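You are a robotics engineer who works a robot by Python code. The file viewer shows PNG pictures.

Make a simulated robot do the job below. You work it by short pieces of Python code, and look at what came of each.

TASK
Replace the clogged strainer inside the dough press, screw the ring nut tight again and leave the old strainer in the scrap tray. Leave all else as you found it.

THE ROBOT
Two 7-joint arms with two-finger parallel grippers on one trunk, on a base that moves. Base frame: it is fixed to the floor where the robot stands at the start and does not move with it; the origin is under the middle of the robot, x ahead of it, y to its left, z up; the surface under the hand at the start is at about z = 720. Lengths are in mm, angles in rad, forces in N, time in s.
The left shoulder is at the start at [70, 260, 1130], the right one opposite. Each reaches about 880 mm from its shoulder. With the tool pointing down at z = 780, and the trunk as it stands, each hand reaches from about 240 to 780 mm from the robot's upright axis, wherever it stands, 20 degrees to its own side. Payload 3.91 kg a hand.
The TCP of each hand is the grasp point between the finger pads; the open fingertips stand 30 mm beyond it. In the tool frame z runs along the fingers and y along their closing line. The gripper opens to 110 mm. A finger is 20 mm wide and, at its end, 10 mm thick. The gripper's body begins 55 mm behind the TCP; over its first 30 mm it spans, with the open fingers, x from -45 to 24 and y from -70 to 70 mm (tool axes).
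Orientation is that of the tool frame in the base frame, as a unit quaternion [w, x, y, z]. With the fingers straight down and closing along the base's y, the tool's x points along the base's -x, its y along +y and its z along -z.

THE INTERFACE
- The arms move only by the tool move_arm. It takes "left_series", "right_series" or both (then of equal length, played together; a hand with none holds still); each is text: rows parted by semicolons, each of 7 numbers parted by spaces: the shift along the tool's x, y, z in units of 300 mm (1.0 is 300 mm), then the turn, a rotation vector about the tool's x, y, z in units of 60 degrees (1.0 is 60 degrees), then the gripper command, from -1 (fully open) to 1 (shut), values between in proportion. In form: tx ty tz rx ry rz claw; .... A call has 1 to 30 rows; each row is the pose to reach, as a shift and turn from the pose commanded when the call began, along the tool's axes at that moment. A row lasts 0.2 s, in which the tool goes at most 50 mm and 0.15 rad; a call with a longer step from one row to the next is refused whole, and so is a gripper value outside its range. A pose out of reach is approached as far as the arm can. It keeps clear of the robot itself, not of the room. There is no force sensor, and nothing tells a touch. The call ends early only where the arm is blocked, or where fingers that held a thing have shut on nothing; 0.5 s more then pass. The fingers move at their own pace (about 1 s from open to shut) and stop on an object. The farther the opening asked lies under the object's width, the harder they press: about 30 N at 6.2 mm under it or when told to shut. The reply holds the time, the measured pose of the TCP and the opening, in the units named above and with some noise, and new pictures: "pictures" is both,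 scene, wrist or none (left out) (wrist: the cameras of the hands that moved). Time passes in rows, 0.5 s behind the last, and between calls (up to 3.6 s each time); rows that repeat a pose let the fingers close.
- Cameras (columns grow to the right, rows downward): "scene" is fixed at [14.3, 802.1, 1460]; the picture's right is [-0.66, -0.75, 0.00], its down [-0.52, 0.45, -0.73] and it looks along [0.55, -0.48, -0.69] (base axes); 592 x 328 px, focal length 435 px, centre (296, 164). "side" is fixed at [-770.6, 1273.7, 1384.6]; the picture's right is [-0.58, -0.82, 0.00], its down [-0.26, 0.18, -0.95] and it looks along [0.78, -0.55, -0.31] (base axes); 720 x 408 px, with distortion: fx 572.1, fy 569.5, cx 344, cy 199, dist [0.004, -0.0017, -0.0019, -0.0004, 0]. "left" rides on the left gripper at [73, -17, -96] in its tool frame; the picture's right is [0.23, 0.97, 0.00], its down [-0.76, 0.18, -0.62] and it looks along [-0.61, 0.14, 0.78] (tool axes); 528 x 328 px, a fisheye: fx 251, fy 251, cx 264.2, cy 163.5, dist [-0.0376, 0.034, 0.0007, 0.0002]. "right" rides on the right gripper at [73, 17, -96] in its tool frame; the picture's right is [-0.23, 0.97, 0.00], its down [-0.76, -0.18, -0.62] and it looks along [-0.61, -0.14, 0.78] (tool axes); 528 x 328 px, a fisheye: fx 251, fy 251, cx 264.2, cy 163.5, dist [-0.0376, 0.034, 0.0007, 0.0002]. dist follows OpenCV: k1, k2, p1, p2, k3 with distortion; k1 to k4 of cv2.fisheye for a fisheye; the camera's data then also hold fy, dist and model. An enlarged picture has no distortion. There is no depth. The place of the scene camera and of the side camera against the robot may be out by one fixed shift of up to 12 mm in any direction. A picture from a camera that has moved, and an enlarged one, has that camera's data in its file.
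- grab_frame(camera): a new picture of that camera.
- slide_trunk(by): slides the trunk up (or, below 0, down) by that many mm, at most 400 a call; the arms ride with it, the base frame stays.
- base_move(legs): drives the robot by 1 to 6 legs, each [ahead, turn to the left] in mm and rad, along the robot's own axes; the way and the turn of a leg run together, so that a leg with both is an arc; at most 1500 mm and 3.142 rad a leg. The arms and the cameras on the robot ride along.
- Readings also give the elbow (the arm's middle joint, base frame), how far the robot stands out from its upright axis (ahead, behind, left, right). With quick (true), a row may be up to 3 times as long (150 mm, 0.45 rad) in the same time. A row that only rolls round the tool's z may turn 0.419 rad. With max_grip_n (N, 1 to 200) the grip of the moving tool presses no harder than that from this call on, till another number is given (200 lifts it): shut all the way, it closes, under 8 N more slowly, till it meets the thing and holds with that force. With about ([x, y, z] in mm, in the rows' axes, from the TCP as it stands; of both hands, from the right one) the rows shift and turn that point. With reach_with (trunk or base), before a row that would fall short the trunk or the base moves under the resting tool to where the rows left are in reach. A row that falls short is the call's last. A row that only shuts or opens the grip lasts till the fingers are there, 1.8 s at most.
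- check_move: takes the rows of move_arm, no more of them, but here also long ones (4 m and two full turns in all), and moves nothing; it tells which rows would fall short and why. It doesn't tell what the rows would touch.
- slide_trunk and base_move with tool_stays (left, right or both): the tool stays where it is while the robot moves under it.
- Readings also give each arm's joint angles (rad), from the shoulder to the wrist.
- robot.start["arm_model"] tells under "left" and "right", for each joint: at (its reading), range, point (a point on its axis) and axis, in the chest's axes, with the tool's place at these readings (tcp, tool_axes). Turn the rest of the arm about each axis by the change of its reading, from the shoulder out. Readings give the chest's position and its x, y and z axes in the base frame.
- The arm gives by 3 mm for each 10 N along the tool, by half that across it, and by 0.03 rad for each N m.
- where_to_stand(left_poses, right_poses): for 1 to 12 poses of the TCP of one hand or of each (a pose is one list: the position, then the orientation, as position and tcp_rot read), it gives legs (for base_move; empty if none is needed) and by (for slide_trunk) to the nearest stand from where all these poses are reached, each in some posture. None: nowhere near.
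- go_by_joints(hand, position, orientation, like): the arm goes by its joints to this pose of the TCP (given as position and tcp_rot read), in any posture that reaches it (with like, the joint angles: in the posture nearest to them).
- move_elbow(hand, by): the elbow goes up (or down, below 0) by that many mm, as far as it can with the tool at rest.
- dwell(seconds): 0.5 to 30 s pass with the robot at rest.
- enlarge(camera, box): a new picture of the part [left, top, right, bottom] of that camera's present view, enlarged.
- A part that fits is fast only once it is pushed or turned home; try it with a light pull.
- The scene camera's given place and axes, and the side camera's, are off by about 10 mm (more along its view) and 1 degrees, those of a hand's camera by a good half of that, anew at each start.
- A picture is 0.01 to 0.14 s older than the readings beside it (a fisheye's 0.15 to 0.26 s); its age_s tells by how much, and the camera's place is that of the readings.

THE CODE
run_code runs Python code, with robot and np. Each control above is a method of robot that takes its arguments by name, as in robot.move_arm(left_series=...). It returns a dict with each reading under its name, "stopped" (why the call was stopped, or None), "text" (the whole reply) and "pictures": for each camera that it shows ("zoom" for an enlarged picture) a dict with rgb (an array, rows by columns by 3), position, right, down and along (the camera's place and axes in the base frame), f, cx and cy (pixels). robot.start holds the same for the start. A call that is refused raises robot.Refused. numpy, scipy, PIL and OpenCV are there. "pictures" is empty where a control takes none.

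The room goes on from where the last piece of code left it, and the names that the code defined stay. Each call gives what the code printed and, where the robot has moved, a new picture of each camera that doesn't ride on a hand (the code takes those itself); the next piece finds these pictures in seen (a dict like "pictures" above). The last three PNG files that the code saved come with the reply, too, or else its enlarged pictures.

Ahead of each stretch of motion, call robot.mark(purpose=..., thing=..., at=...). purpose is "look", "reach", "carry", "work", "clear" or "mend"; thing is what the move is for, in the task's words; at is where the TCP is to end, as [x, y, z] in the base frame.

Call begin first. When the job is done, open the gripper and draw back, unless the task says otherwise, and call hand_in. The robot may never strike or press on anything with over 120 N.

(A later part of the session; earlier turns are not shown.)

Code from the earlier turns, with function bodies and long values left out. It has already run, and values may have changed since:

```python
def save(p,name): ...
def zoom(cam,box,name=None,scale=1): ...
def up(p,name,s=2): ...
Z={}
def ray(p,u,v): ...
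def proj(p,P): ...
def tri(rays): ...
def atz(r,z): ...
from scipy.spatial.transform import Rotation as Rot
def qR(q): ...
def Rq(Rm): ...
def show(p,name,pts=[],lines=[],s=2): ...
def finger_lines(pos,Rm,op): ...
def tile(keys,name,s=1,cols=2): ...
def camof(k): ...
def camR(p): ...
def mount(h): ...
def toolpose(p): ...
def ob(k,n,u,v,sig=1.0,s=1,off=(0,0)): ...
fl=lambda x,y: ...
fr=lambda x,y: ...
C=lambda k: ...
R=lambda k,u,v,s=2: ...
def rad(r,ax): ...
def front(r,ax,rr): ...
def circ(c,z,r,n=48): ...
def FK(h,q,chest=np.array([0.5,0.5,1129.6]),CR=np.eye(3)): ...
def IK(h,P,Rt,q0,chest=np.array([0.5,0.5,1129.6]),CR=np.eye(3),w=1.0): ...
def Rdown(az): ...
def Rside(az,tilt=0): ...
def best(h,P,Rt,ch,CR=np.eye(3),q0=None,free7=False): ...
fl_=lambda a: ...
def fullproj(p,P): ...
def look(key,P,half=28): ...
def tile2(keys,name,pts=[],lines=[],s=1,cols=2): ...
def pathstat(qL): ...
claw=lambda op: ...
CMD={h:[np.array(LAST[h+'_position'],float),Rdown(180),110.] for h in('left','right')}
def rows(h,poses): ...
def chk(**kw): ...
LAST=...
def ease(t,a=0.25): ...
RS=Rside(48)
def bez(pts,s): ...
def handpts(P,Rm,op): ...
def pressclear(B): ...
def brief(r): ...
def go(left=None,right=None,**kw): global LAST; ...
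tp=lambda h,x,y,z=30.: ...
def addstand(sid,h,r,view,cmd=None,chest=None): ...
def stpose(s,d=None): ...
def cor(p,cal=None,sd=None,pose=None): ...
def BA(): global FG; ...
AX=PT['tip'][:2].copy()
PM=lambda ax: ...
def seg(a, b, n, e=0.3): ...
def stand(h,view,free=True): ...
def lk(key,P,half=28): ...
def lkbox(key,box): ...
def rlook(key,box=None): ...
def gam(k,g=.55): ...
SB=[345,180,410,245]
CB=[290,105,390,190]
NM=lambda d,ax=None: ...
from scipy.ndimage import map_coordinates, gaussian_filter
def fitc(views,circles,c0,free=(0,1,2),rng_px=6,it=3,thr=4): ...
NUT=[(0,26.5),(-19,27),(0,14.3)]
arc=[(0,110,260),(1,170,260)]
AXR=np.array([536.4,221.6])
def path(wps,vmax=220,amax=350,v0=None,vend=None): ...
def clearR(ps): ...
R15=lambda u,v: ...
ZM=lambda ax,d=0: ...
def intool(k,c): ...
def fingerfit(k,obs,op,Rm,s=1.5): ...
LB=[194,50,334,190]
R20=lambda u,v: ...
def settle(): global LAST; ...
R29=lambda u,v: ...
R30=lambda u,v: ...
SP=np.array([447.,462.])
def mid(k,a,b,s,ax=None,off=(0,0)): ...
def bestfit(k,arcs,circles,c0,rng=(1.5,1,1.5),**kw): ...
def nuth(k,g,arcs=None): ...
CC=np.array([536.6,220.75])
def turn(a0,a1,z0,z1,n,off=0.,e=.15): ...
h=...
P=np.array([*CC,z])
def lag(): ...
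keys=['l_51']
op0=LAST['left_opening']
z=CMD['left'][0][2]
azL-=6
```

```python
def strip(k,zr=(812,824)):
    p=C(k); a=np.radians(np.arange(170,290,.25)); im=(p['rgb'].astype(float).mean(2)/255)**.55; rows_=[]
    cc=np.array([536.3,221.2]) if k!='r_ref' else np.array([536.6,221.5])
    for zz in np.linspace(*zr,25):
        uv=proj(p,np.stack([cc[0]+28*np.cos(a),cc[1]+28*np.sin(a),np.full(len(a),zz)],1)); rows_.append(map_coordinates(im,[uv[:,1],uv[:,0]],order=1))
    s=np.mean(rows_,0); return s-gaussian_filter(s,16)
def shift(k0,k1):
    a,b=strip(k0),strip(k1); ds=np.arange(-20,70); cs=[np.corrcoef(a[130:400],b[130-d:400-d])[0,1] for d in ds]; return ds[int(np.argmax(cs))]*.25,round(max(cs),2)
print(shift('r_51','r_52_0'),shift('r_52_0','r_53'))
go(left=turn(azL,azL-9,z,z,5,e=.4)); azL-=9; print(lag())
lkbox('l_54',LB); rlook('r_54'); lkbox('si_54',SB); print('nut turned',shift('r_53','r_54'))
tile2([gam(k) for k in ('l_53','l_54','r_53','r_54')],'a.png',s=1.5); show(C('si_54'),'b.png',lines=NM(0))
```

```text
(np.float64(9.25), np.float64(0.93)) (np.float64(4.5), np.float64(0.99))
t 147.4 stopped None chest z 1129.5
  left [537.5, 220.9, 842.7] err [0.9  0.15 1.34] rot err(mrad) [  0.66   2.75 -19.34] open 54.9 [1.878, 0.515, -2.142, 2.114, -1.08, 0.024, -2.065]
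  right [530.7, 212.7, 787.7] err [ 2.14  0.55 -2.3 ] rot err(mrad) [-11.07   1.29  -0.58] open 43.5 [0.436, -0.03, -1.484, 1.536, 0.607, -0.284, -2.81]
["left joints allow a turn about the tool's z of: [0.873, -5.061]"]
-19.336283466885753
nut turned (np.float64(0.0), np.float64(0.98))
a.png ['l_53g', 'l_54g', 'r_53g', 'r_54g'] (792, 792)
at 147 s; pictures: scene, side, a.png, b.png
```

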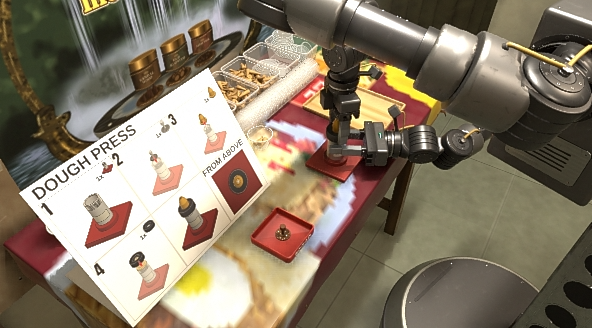

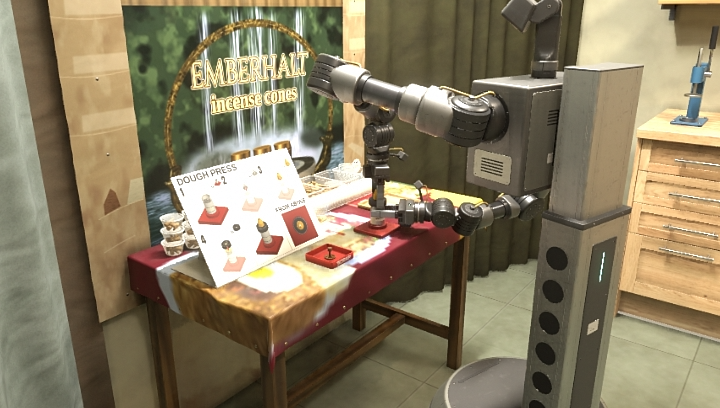

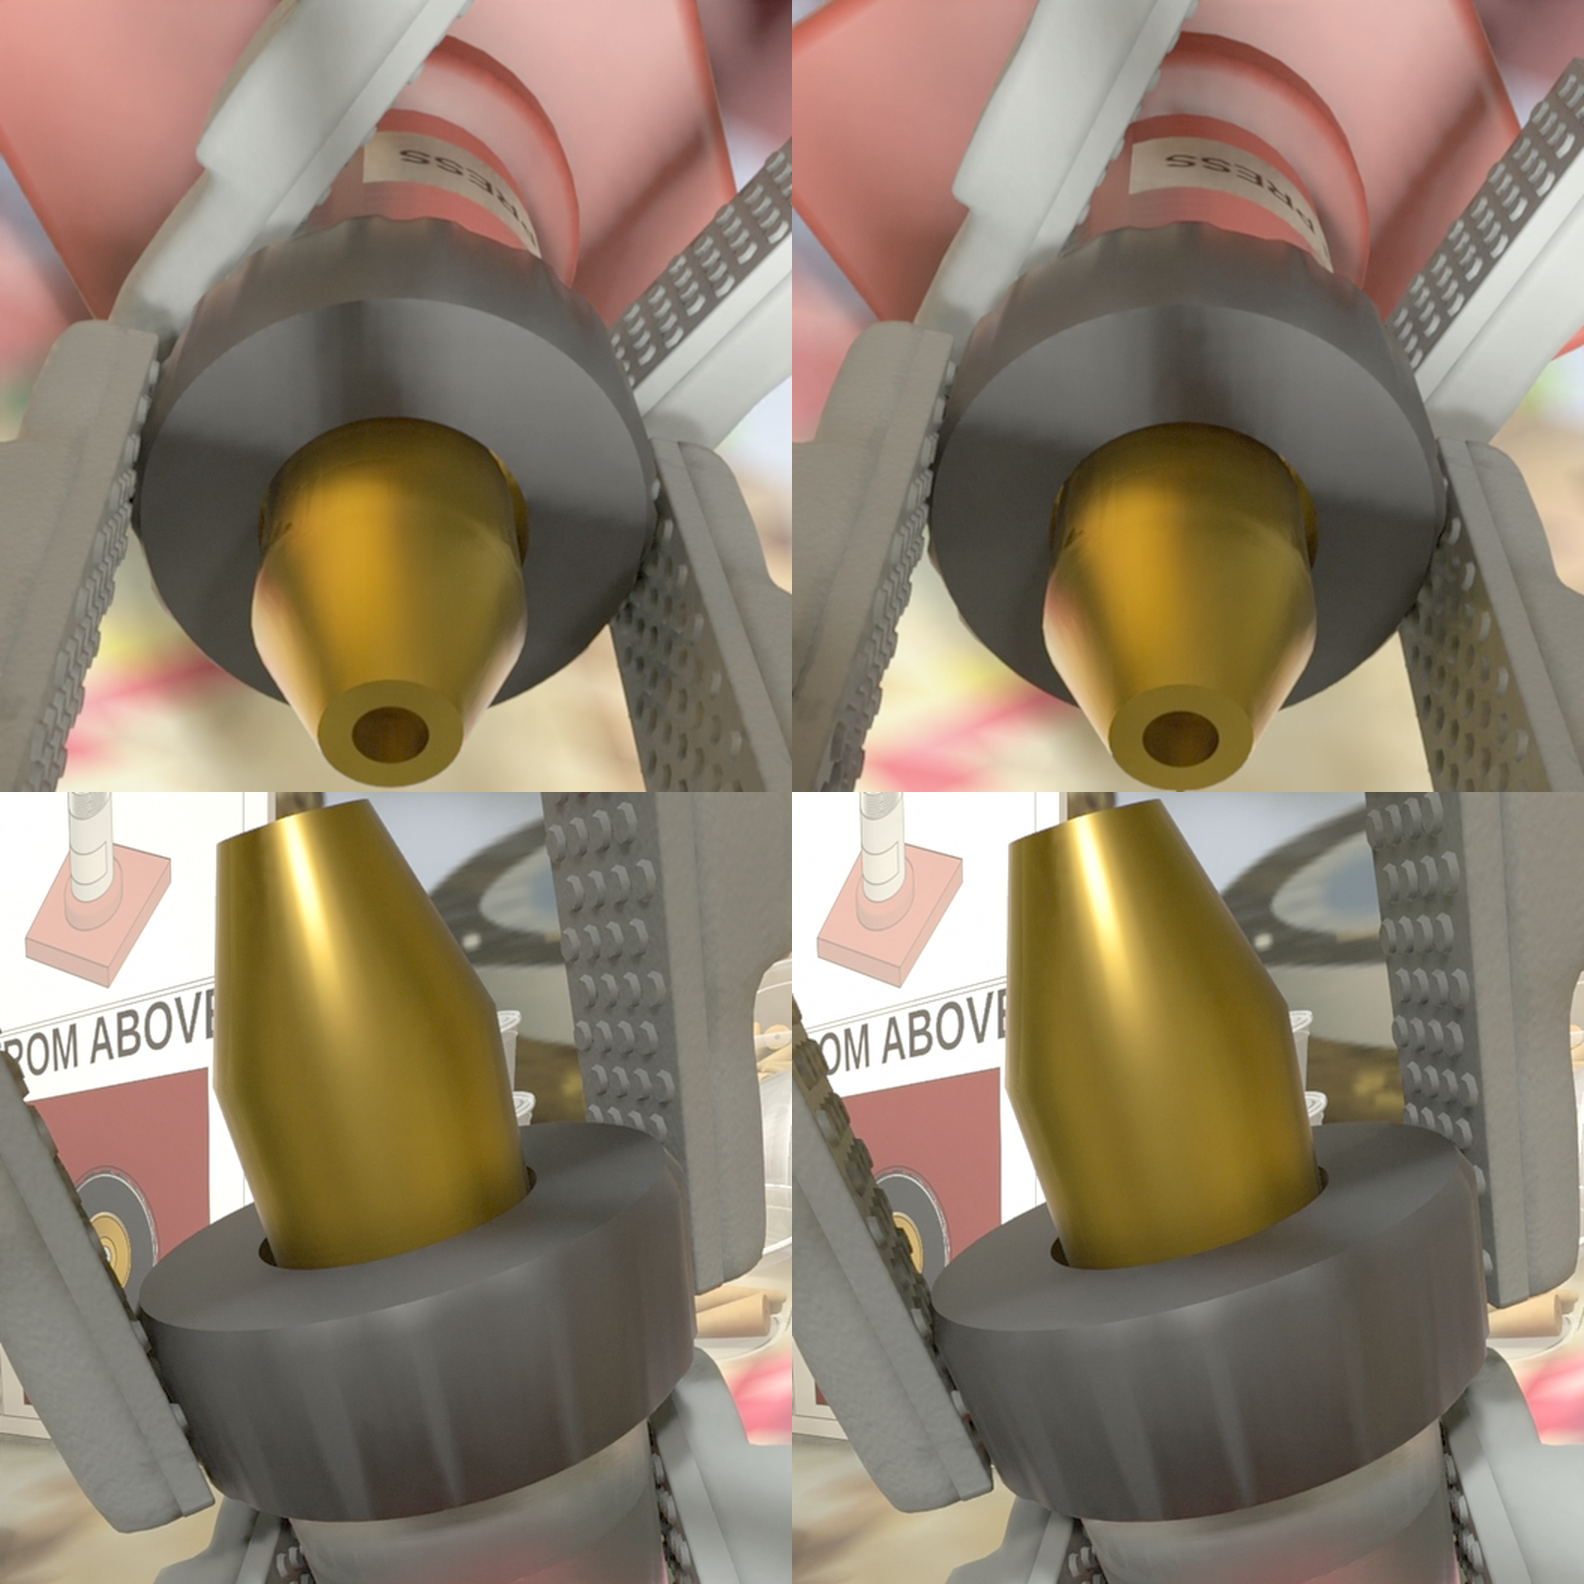

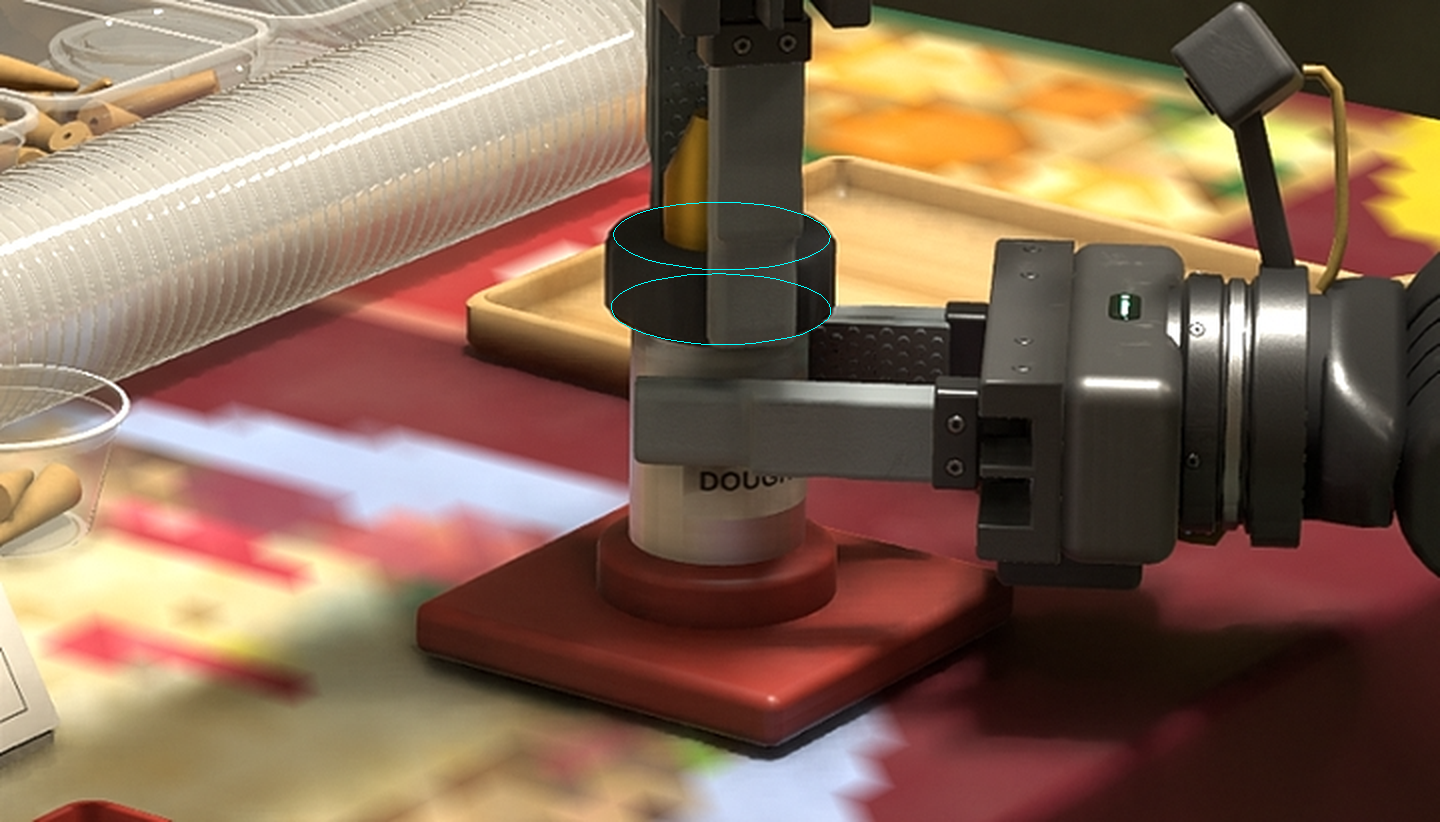

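```python
go(left=turn(azL,azL-6,z,z,4,e=.4)); azL-=6; print(lag())
lkbox('l_55',LB); rlook('r_55'); lkbox('si_55',SB); print('nut turned',shift('r_54','r_55'))
look('sc_55',[537.63,221.09,845],27); print(Z['sc_55']['cx'],Z['sc_55']['cy'],Z['sc_3']['cx'],Z['sc_3']['cy'])
for k in('sc_3','sc_55'): print(k,fitc([(k,[(0,160,270),(0,30,80),(1,160,220)])],NUT,[*AX,828.9],free=(2,),rng_px=3))
tile2([gam(k) for k in ('r_ref','r_55')],'a.png',s=1.5,lines=NM(0)); tile2([gam('sc_3'),gam('sc_55')],'b.png',s=1.5,cols=1)
```

```text
t 148.5 stopped None chest z 1128.2
  left [537.7, 221.2, 842.8] err [1.1  0.45 1.44] rot err(mrad) [ -5.27  -2.86 -24.6 ] open 54.9 [1.894, 0.506, -2.162, 2.117, -1.066, 0.03, -2.155]
  right [530.7, 212.7, 787.7] err [ 2.14  0.55 -2.3 ] rot err(mrad) [-14.23  -0.    -0.  ] open 43.8 [0.436, -0.031, -1.484, 1.541, 0.611, -0.29, -2.815]
["left joints allow a turn about the tool's z of: [0.873, -5.236]"]
-24.603495234178144
nut turned (np.float64(4.0), np.float64(0.99))
42.3 411.7 37.9 413.0
sc_3 (array([536.59, 221.07, 828.59]), 90, 0.5)
sc_55 (array([536.59, 221.07, 828.57]), 54, 0.73)
a.png ['r_refg', 'r_55g'] (792, 792)
b.png ['sc_3g', 'sc_55g'] (888, 492)
at 149 s; pictures: scene, side, a.png, b.png
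```

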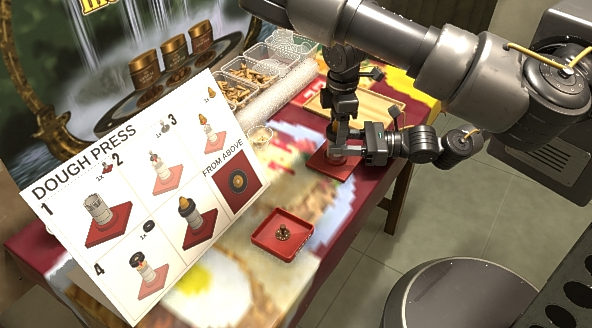

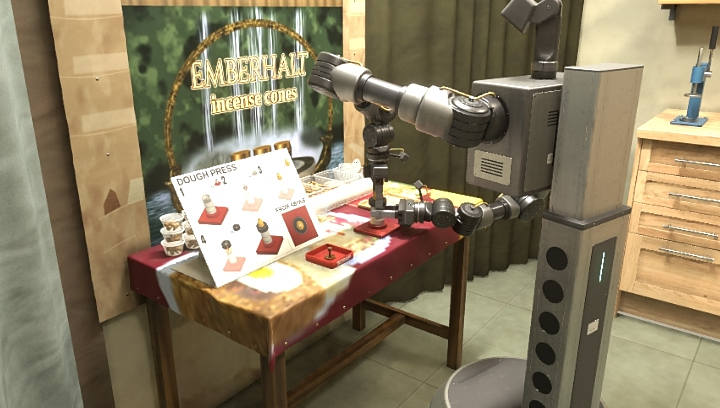

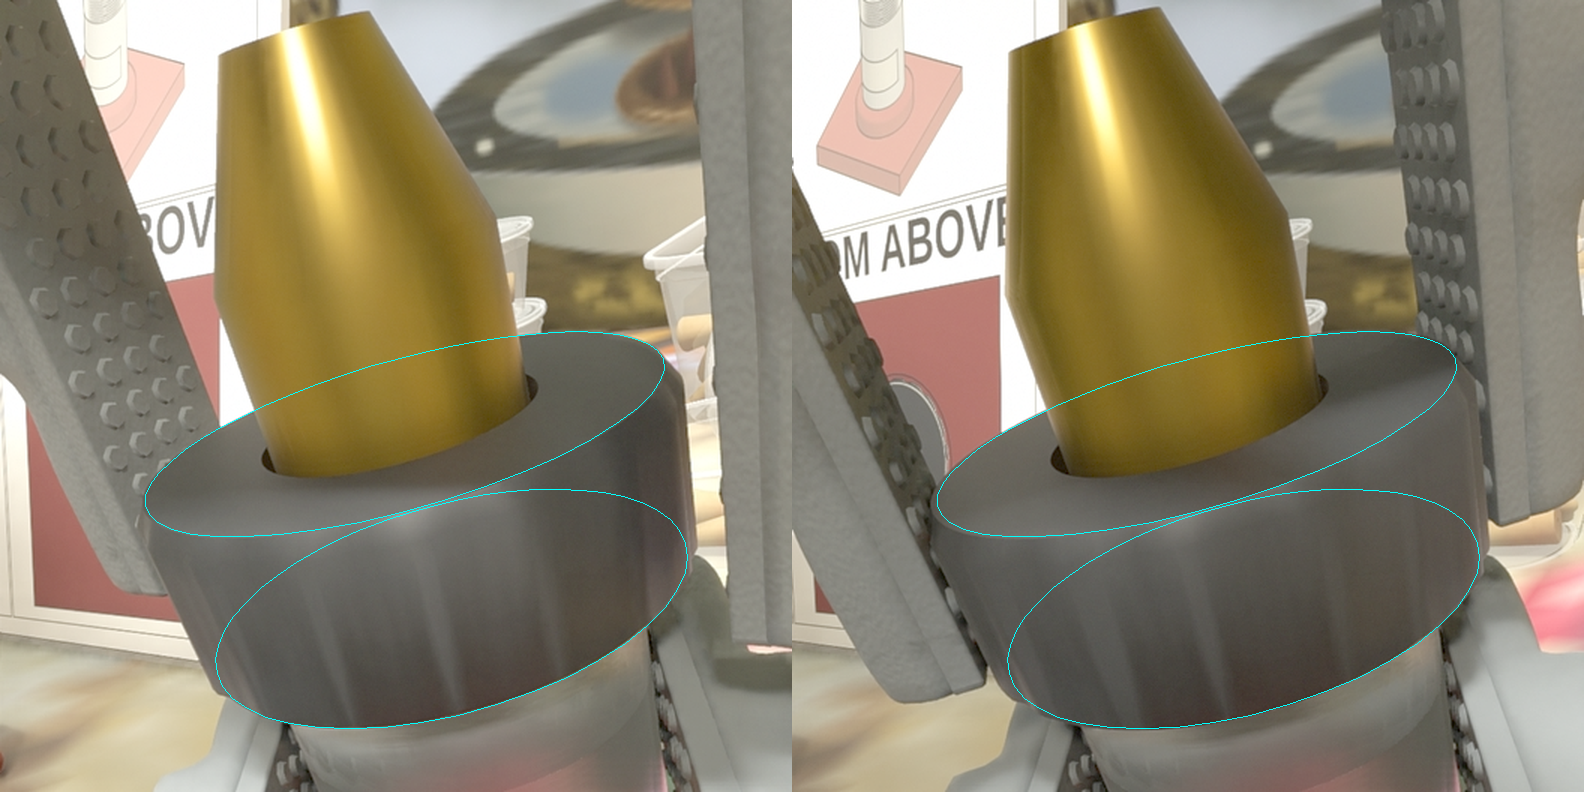

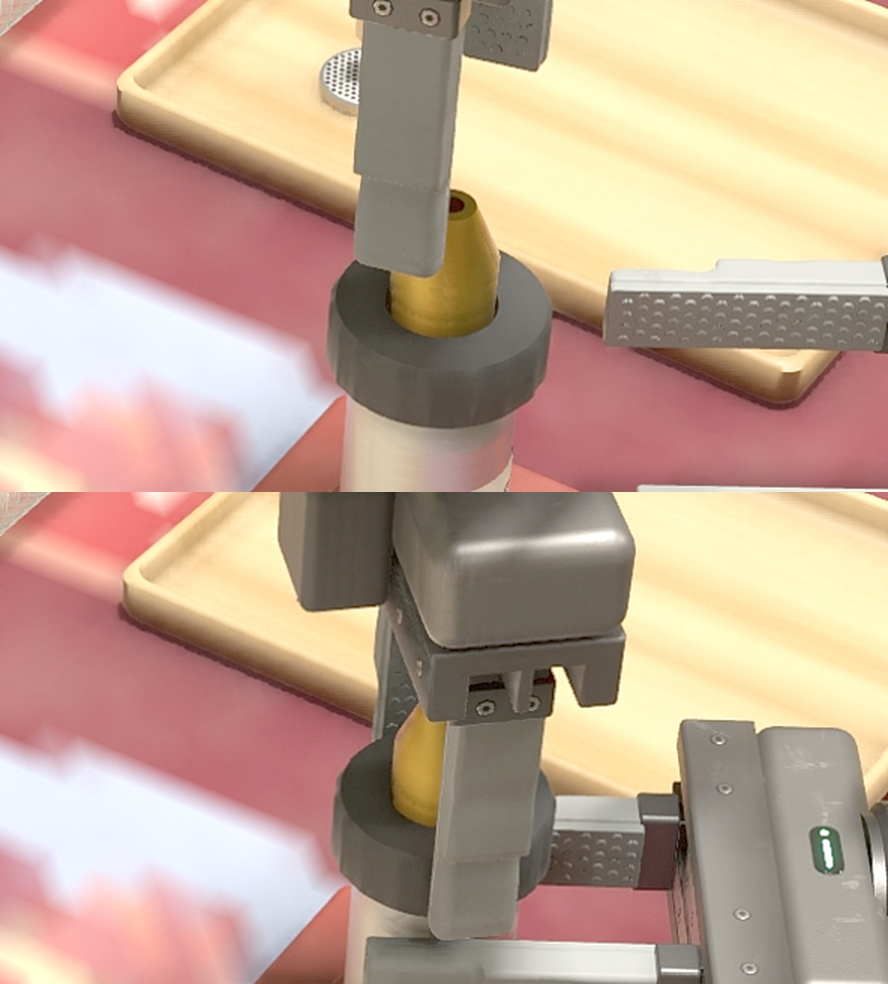

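```python
prev='r_55'
for i in range(3):
    go(left=turn(azL,azL-7,z,z,4,e=.4)); azL-=7
    k='r_56_%d'%i; rlook(k); sh=shift(prev,k); print('az',azL,'lag',lag(),'nut turned',sh); prev=k
    if sh[0]<4 or lag()<-38 or LAST['stopped']: break
lkbox('si_56',SB); lkbox('l_56',LB)
tile2([gam(a) for a in ('r_55',k,'l_55','l_56')],'a.png',s=1.5); show(C('si_56'),'b.png',lines=NM(0))
```

```text
t 149.6 stopped None chest z 1128.3
  left [537.6, 221.1, 843.0] err [1.   0.35 1.64] rot err(mrad) [  1.69  -3.62 -26.92] open 55.9 [1.895, 0.506, -2.162, 2.119, -1.065, 0.028, -2.279]
  right [530.7, 212.7, 787.7] err [ 2.14  0.55 -2.3 ] rot err(mrad) [-15.53   3.16   0.14] open 43.8 [0.435, -0.031, -1.482, 1.539, 0.613, -0.29, -2.817]
["left joints allow a turn about the tool's z of: [0.698, -5.236]"]
az -130 lag -26.916639462631917 nut turned (np.float64(1.25), np.float64(0.97))
a.png ['r_55g', 'r_56_0g', 'l_55g', 'l_56g'] (792, 792)
at 150 s; pictures: scene, side, a.png, b.png
```

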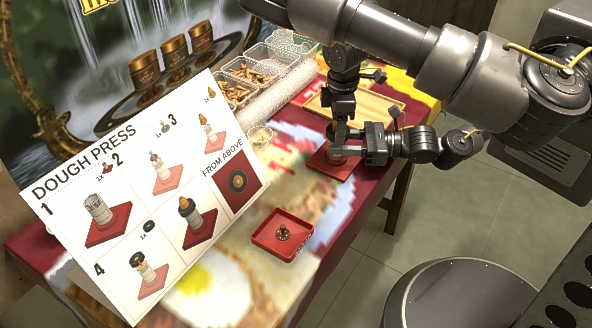

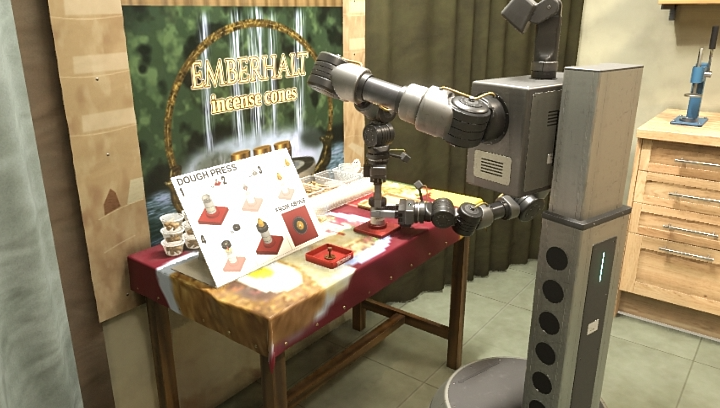

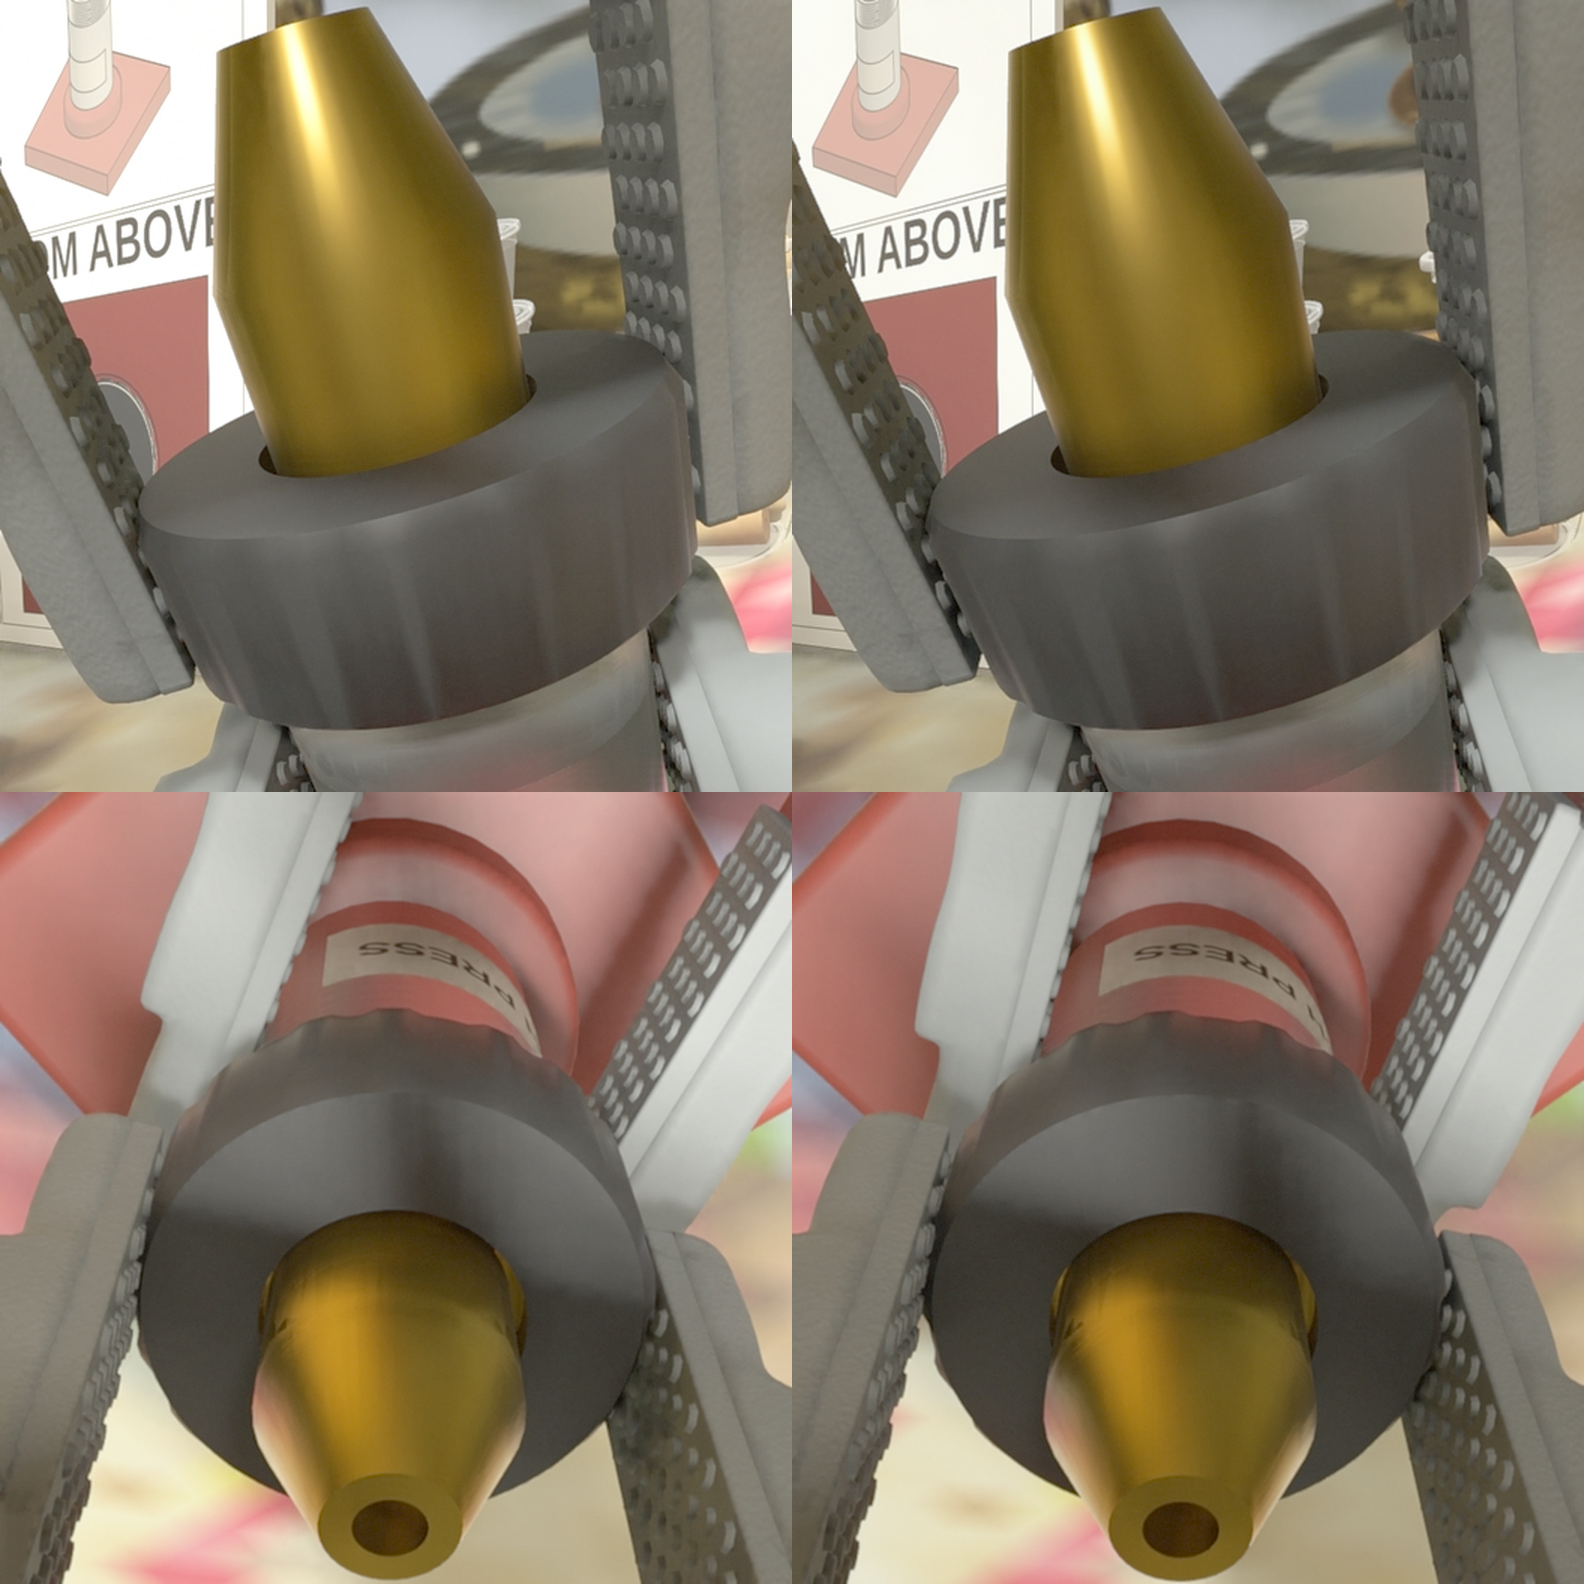

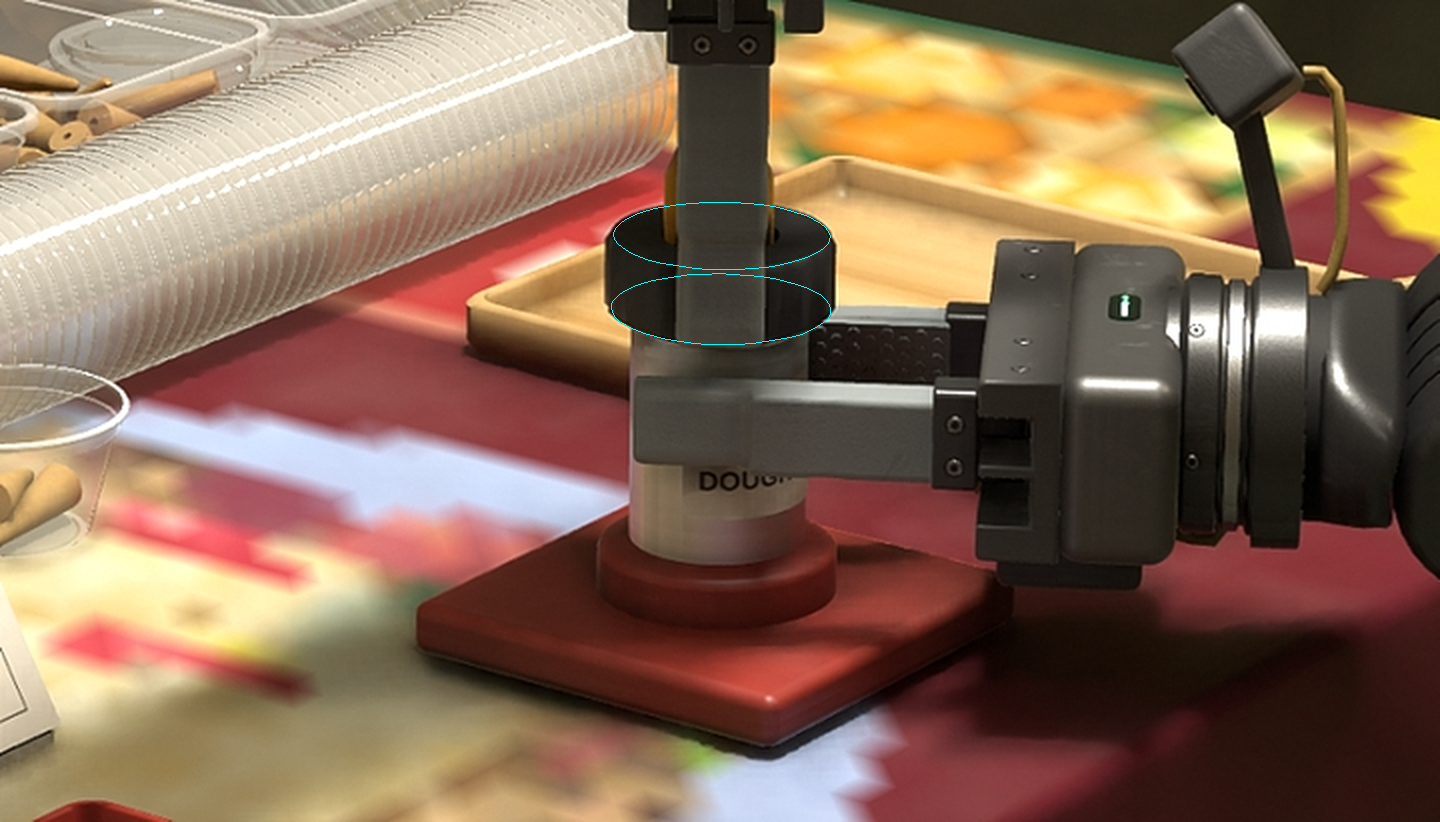

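```python
pL=CMD['left'][0]; pR=CMD['right'][0]; n_=7
pl_=[(pL,Rdown(azL),76)]*2+seg((pL,azL,76),(pL+[0,0,125],azL,110),n_)
pr_=[(pR,RS,0),(pR,RS,66)]+[(pR-115*RS[:,2]*ease(i/(n_-1),.3)+np.array([0,0,40.])*ease(i/(n_-1),.3)**3,RS,70+40*ease((i+1)/n_)) for i in range(n_)]
pl_=pl_+[pl_[-1]]; pr_=pr_[:2]+[(pR,RS,70)]+pr_[2:]
pl_=[(pL,Rdown(azL),76)]*2+seg((pL,azL,76),(pL+[0,0,125],azL,110),len(pr_)-2)
r=chk(left=pl_,right=pr_)
if 'every row' in r['text']:
    robot.mark(purpose="clear",thing="dough press",at=fl_(pl_[-1][0]))
    go(left=pl_,right=pr_)
    lkbox('si_end',SB); lkbox('sc_end',CB); lk('sc_end2',[*SP,740],27)
    tile2(['si_press','si_end'],'a.png',s=1.5,cols=1); tile2(['sc_press','sc_end','sc_end2'],'b.png',s=1.5,cols=1)
    for k in('sc_press','sc_end','si_press','si_end'): print(k,fitc([(k,[(0,0,360),(1,80,200)])],NUT,[*AX,828.9],free=(2,),rng_px=3))
```

```text
every row is in reach
t 153.4 stopped None chest z 1129.6
  left [536.4, 219.7, 967.4] err [-0.2  -1.05  1.04] rot err(mrad) [-0.97 -2.66  5.33] open 108.8 [2.171, 0.541, -2.063, 2.164, -1.157, 0.332, -2.278]
  right [453.0, 126.4, 828.4] err [ 1.39 -0.29 -1.6 ] rot err(mrad) [-7.19  4.45 -0.43] open 107.6 [0.471, 0.182, -1.752, 1.993, 0.941, -0.433, -3.009]
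["left joints allow a turn about the tool's z of: [0.698, -5.236]", "right joints allow a turn about the tool's z of: [6.283, 0.0]"]
a.png ['si_press', 'si_end'] (1080, 616)
b.png ['sc_press', 'sc_end', 'sc_end2'] (888, 492)
sc_press (array([536.59, 221.07, 828.74]), 200, 0.5)
sc_end (array([536.59, 221.07, 829.06]), 187, 0.5)
si_press (array([536.59, 221.07, 828.87]), 196, 0.49)
si_end (array([536.59, 221.07, 829.12]), 138, 0.5)
at 153 s; pictures: scene, side, a.png, b.png
```

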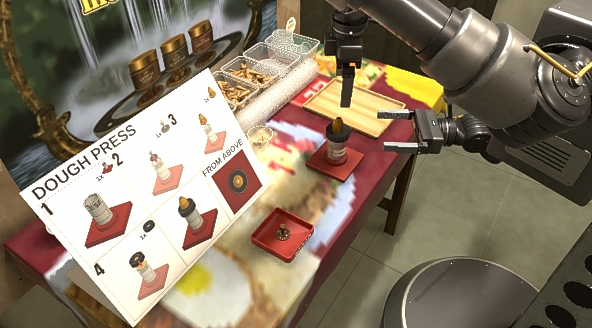

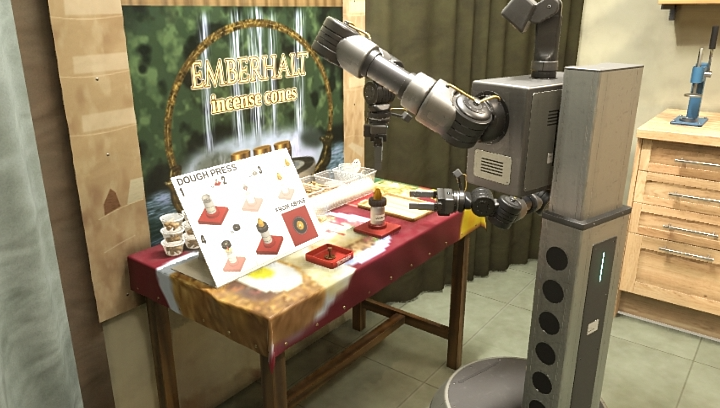

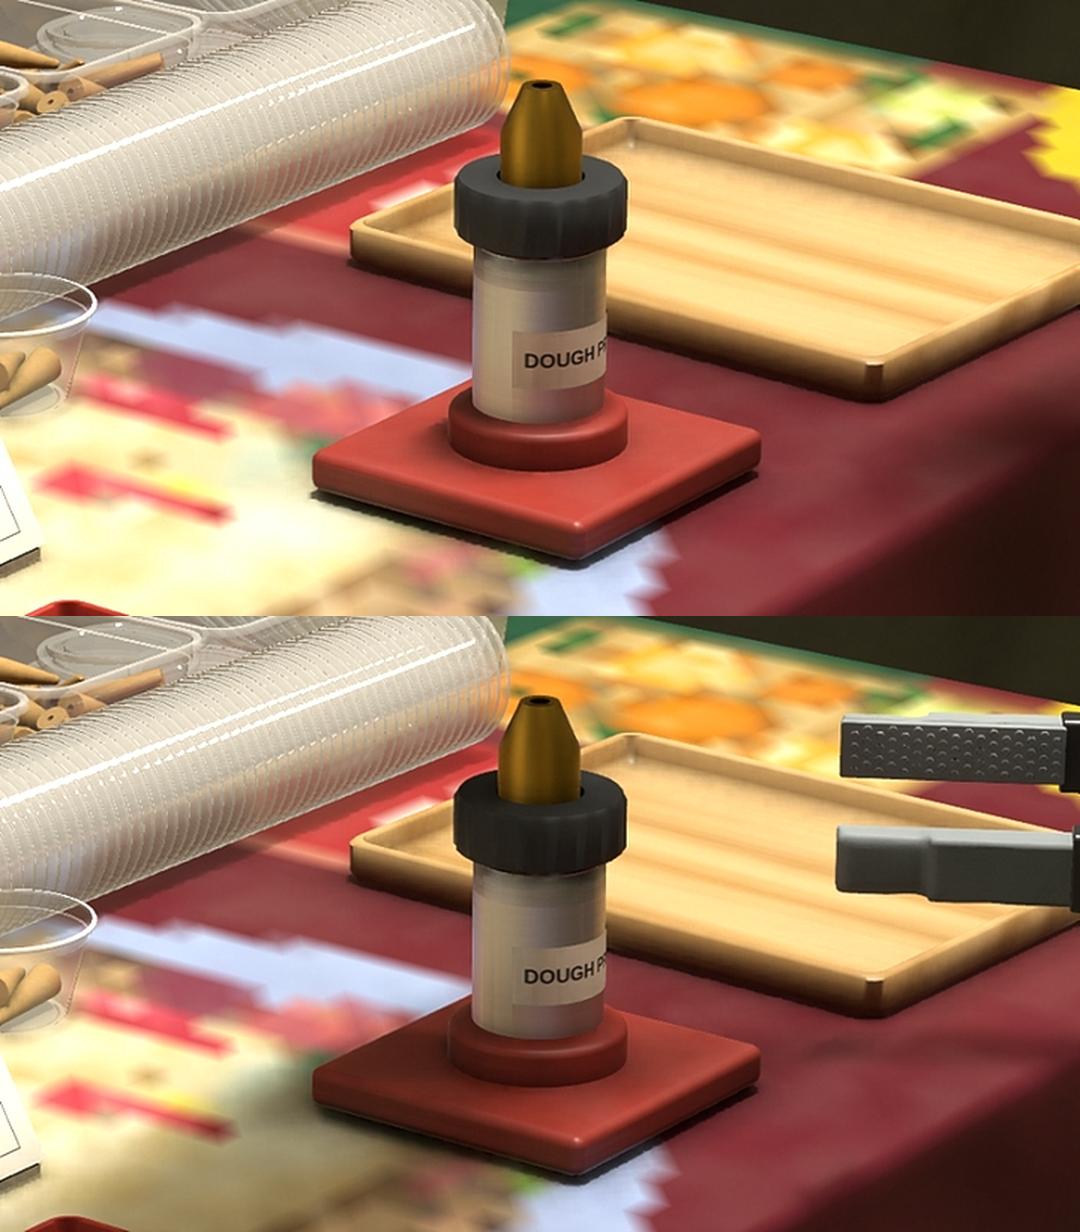

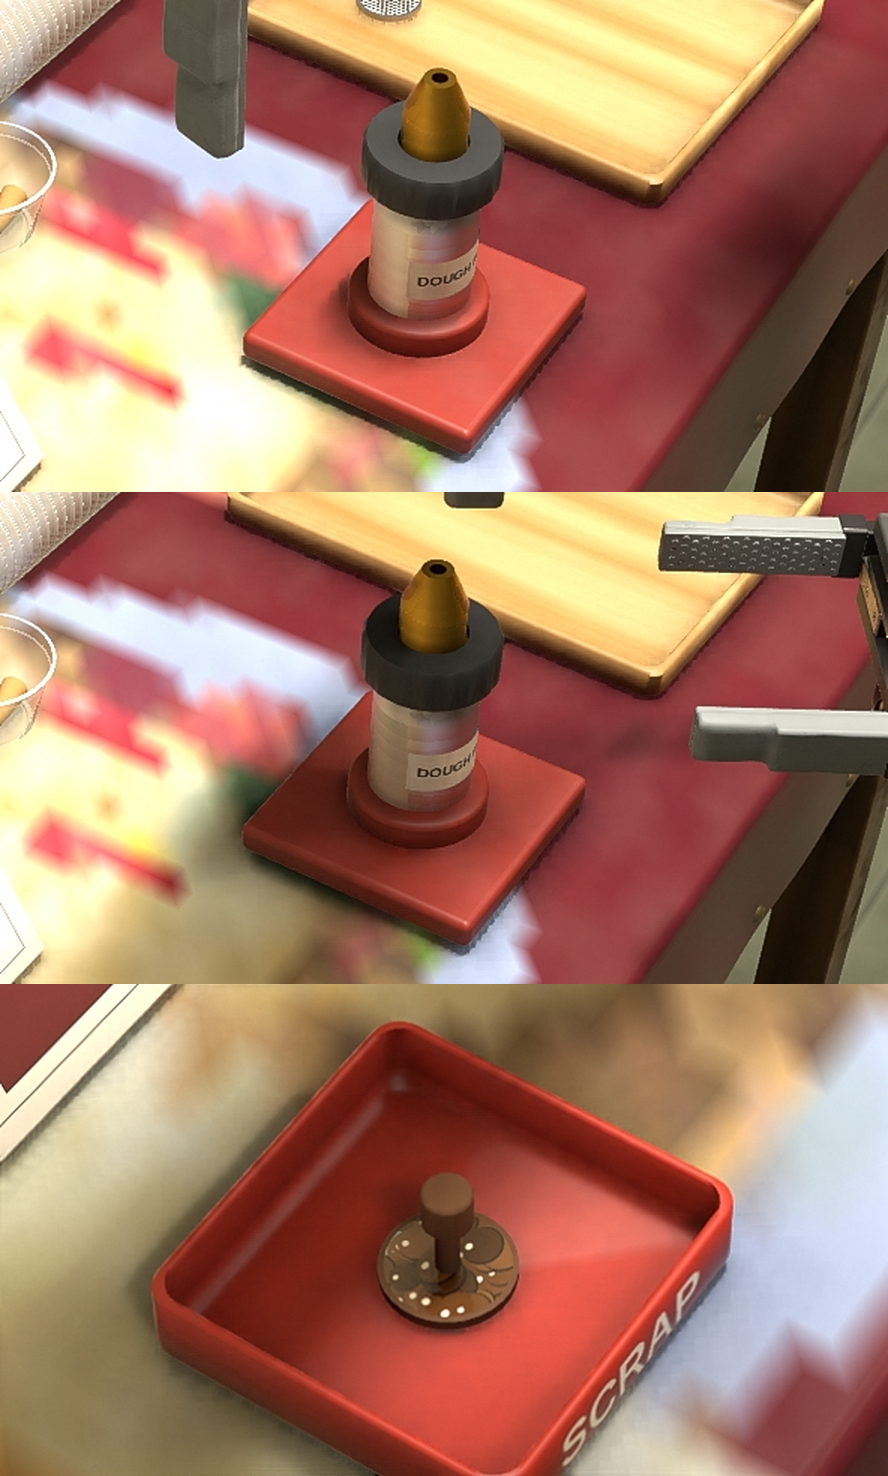

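```python
for k in('r_ref','r_49','r_56_0'):
    hh=nuth(k,0 if k!='r_49' else .7,arc)
    t=fitc([(k,[(0,160,310)])],[(0,6.4)],[*(AXR+([0,0] if k=='r_ref' else [0,-.6])),859.6],free=(2,),rng_px=4)
    print('   nozzle tip z',t,'tip - nut top',round(t[0][2]-828.72-hh,2))
```

```text
r_ref nut up 0.0 (array([536.53, 221.59, 828.72]), 109, 0.18)
   nozzle tip z (array([536.4 , 221.6 , 859.52]), 71, 0.25) tip - nut top 30.8
r_49 nut up 0.72 (array([536.14, 221.41, 829.44]), 99, 0.25)
   nozzle tip z (array([536.4 , 221.  , 859.75]), 75, 0.24) tip - nut top 30.31
r_56_0 nut up 0.17 (array([536.06, 221.34, 828.89]), 110, 0.24)
   nozzle tip z (array([536.4 , 221.  , 859.74]), 75, 0.26) tip - nut top 30.85
at 153 s; pictures: none, as the robot has not moved
```

Request:
hand_in()

```text
Handed in.
```

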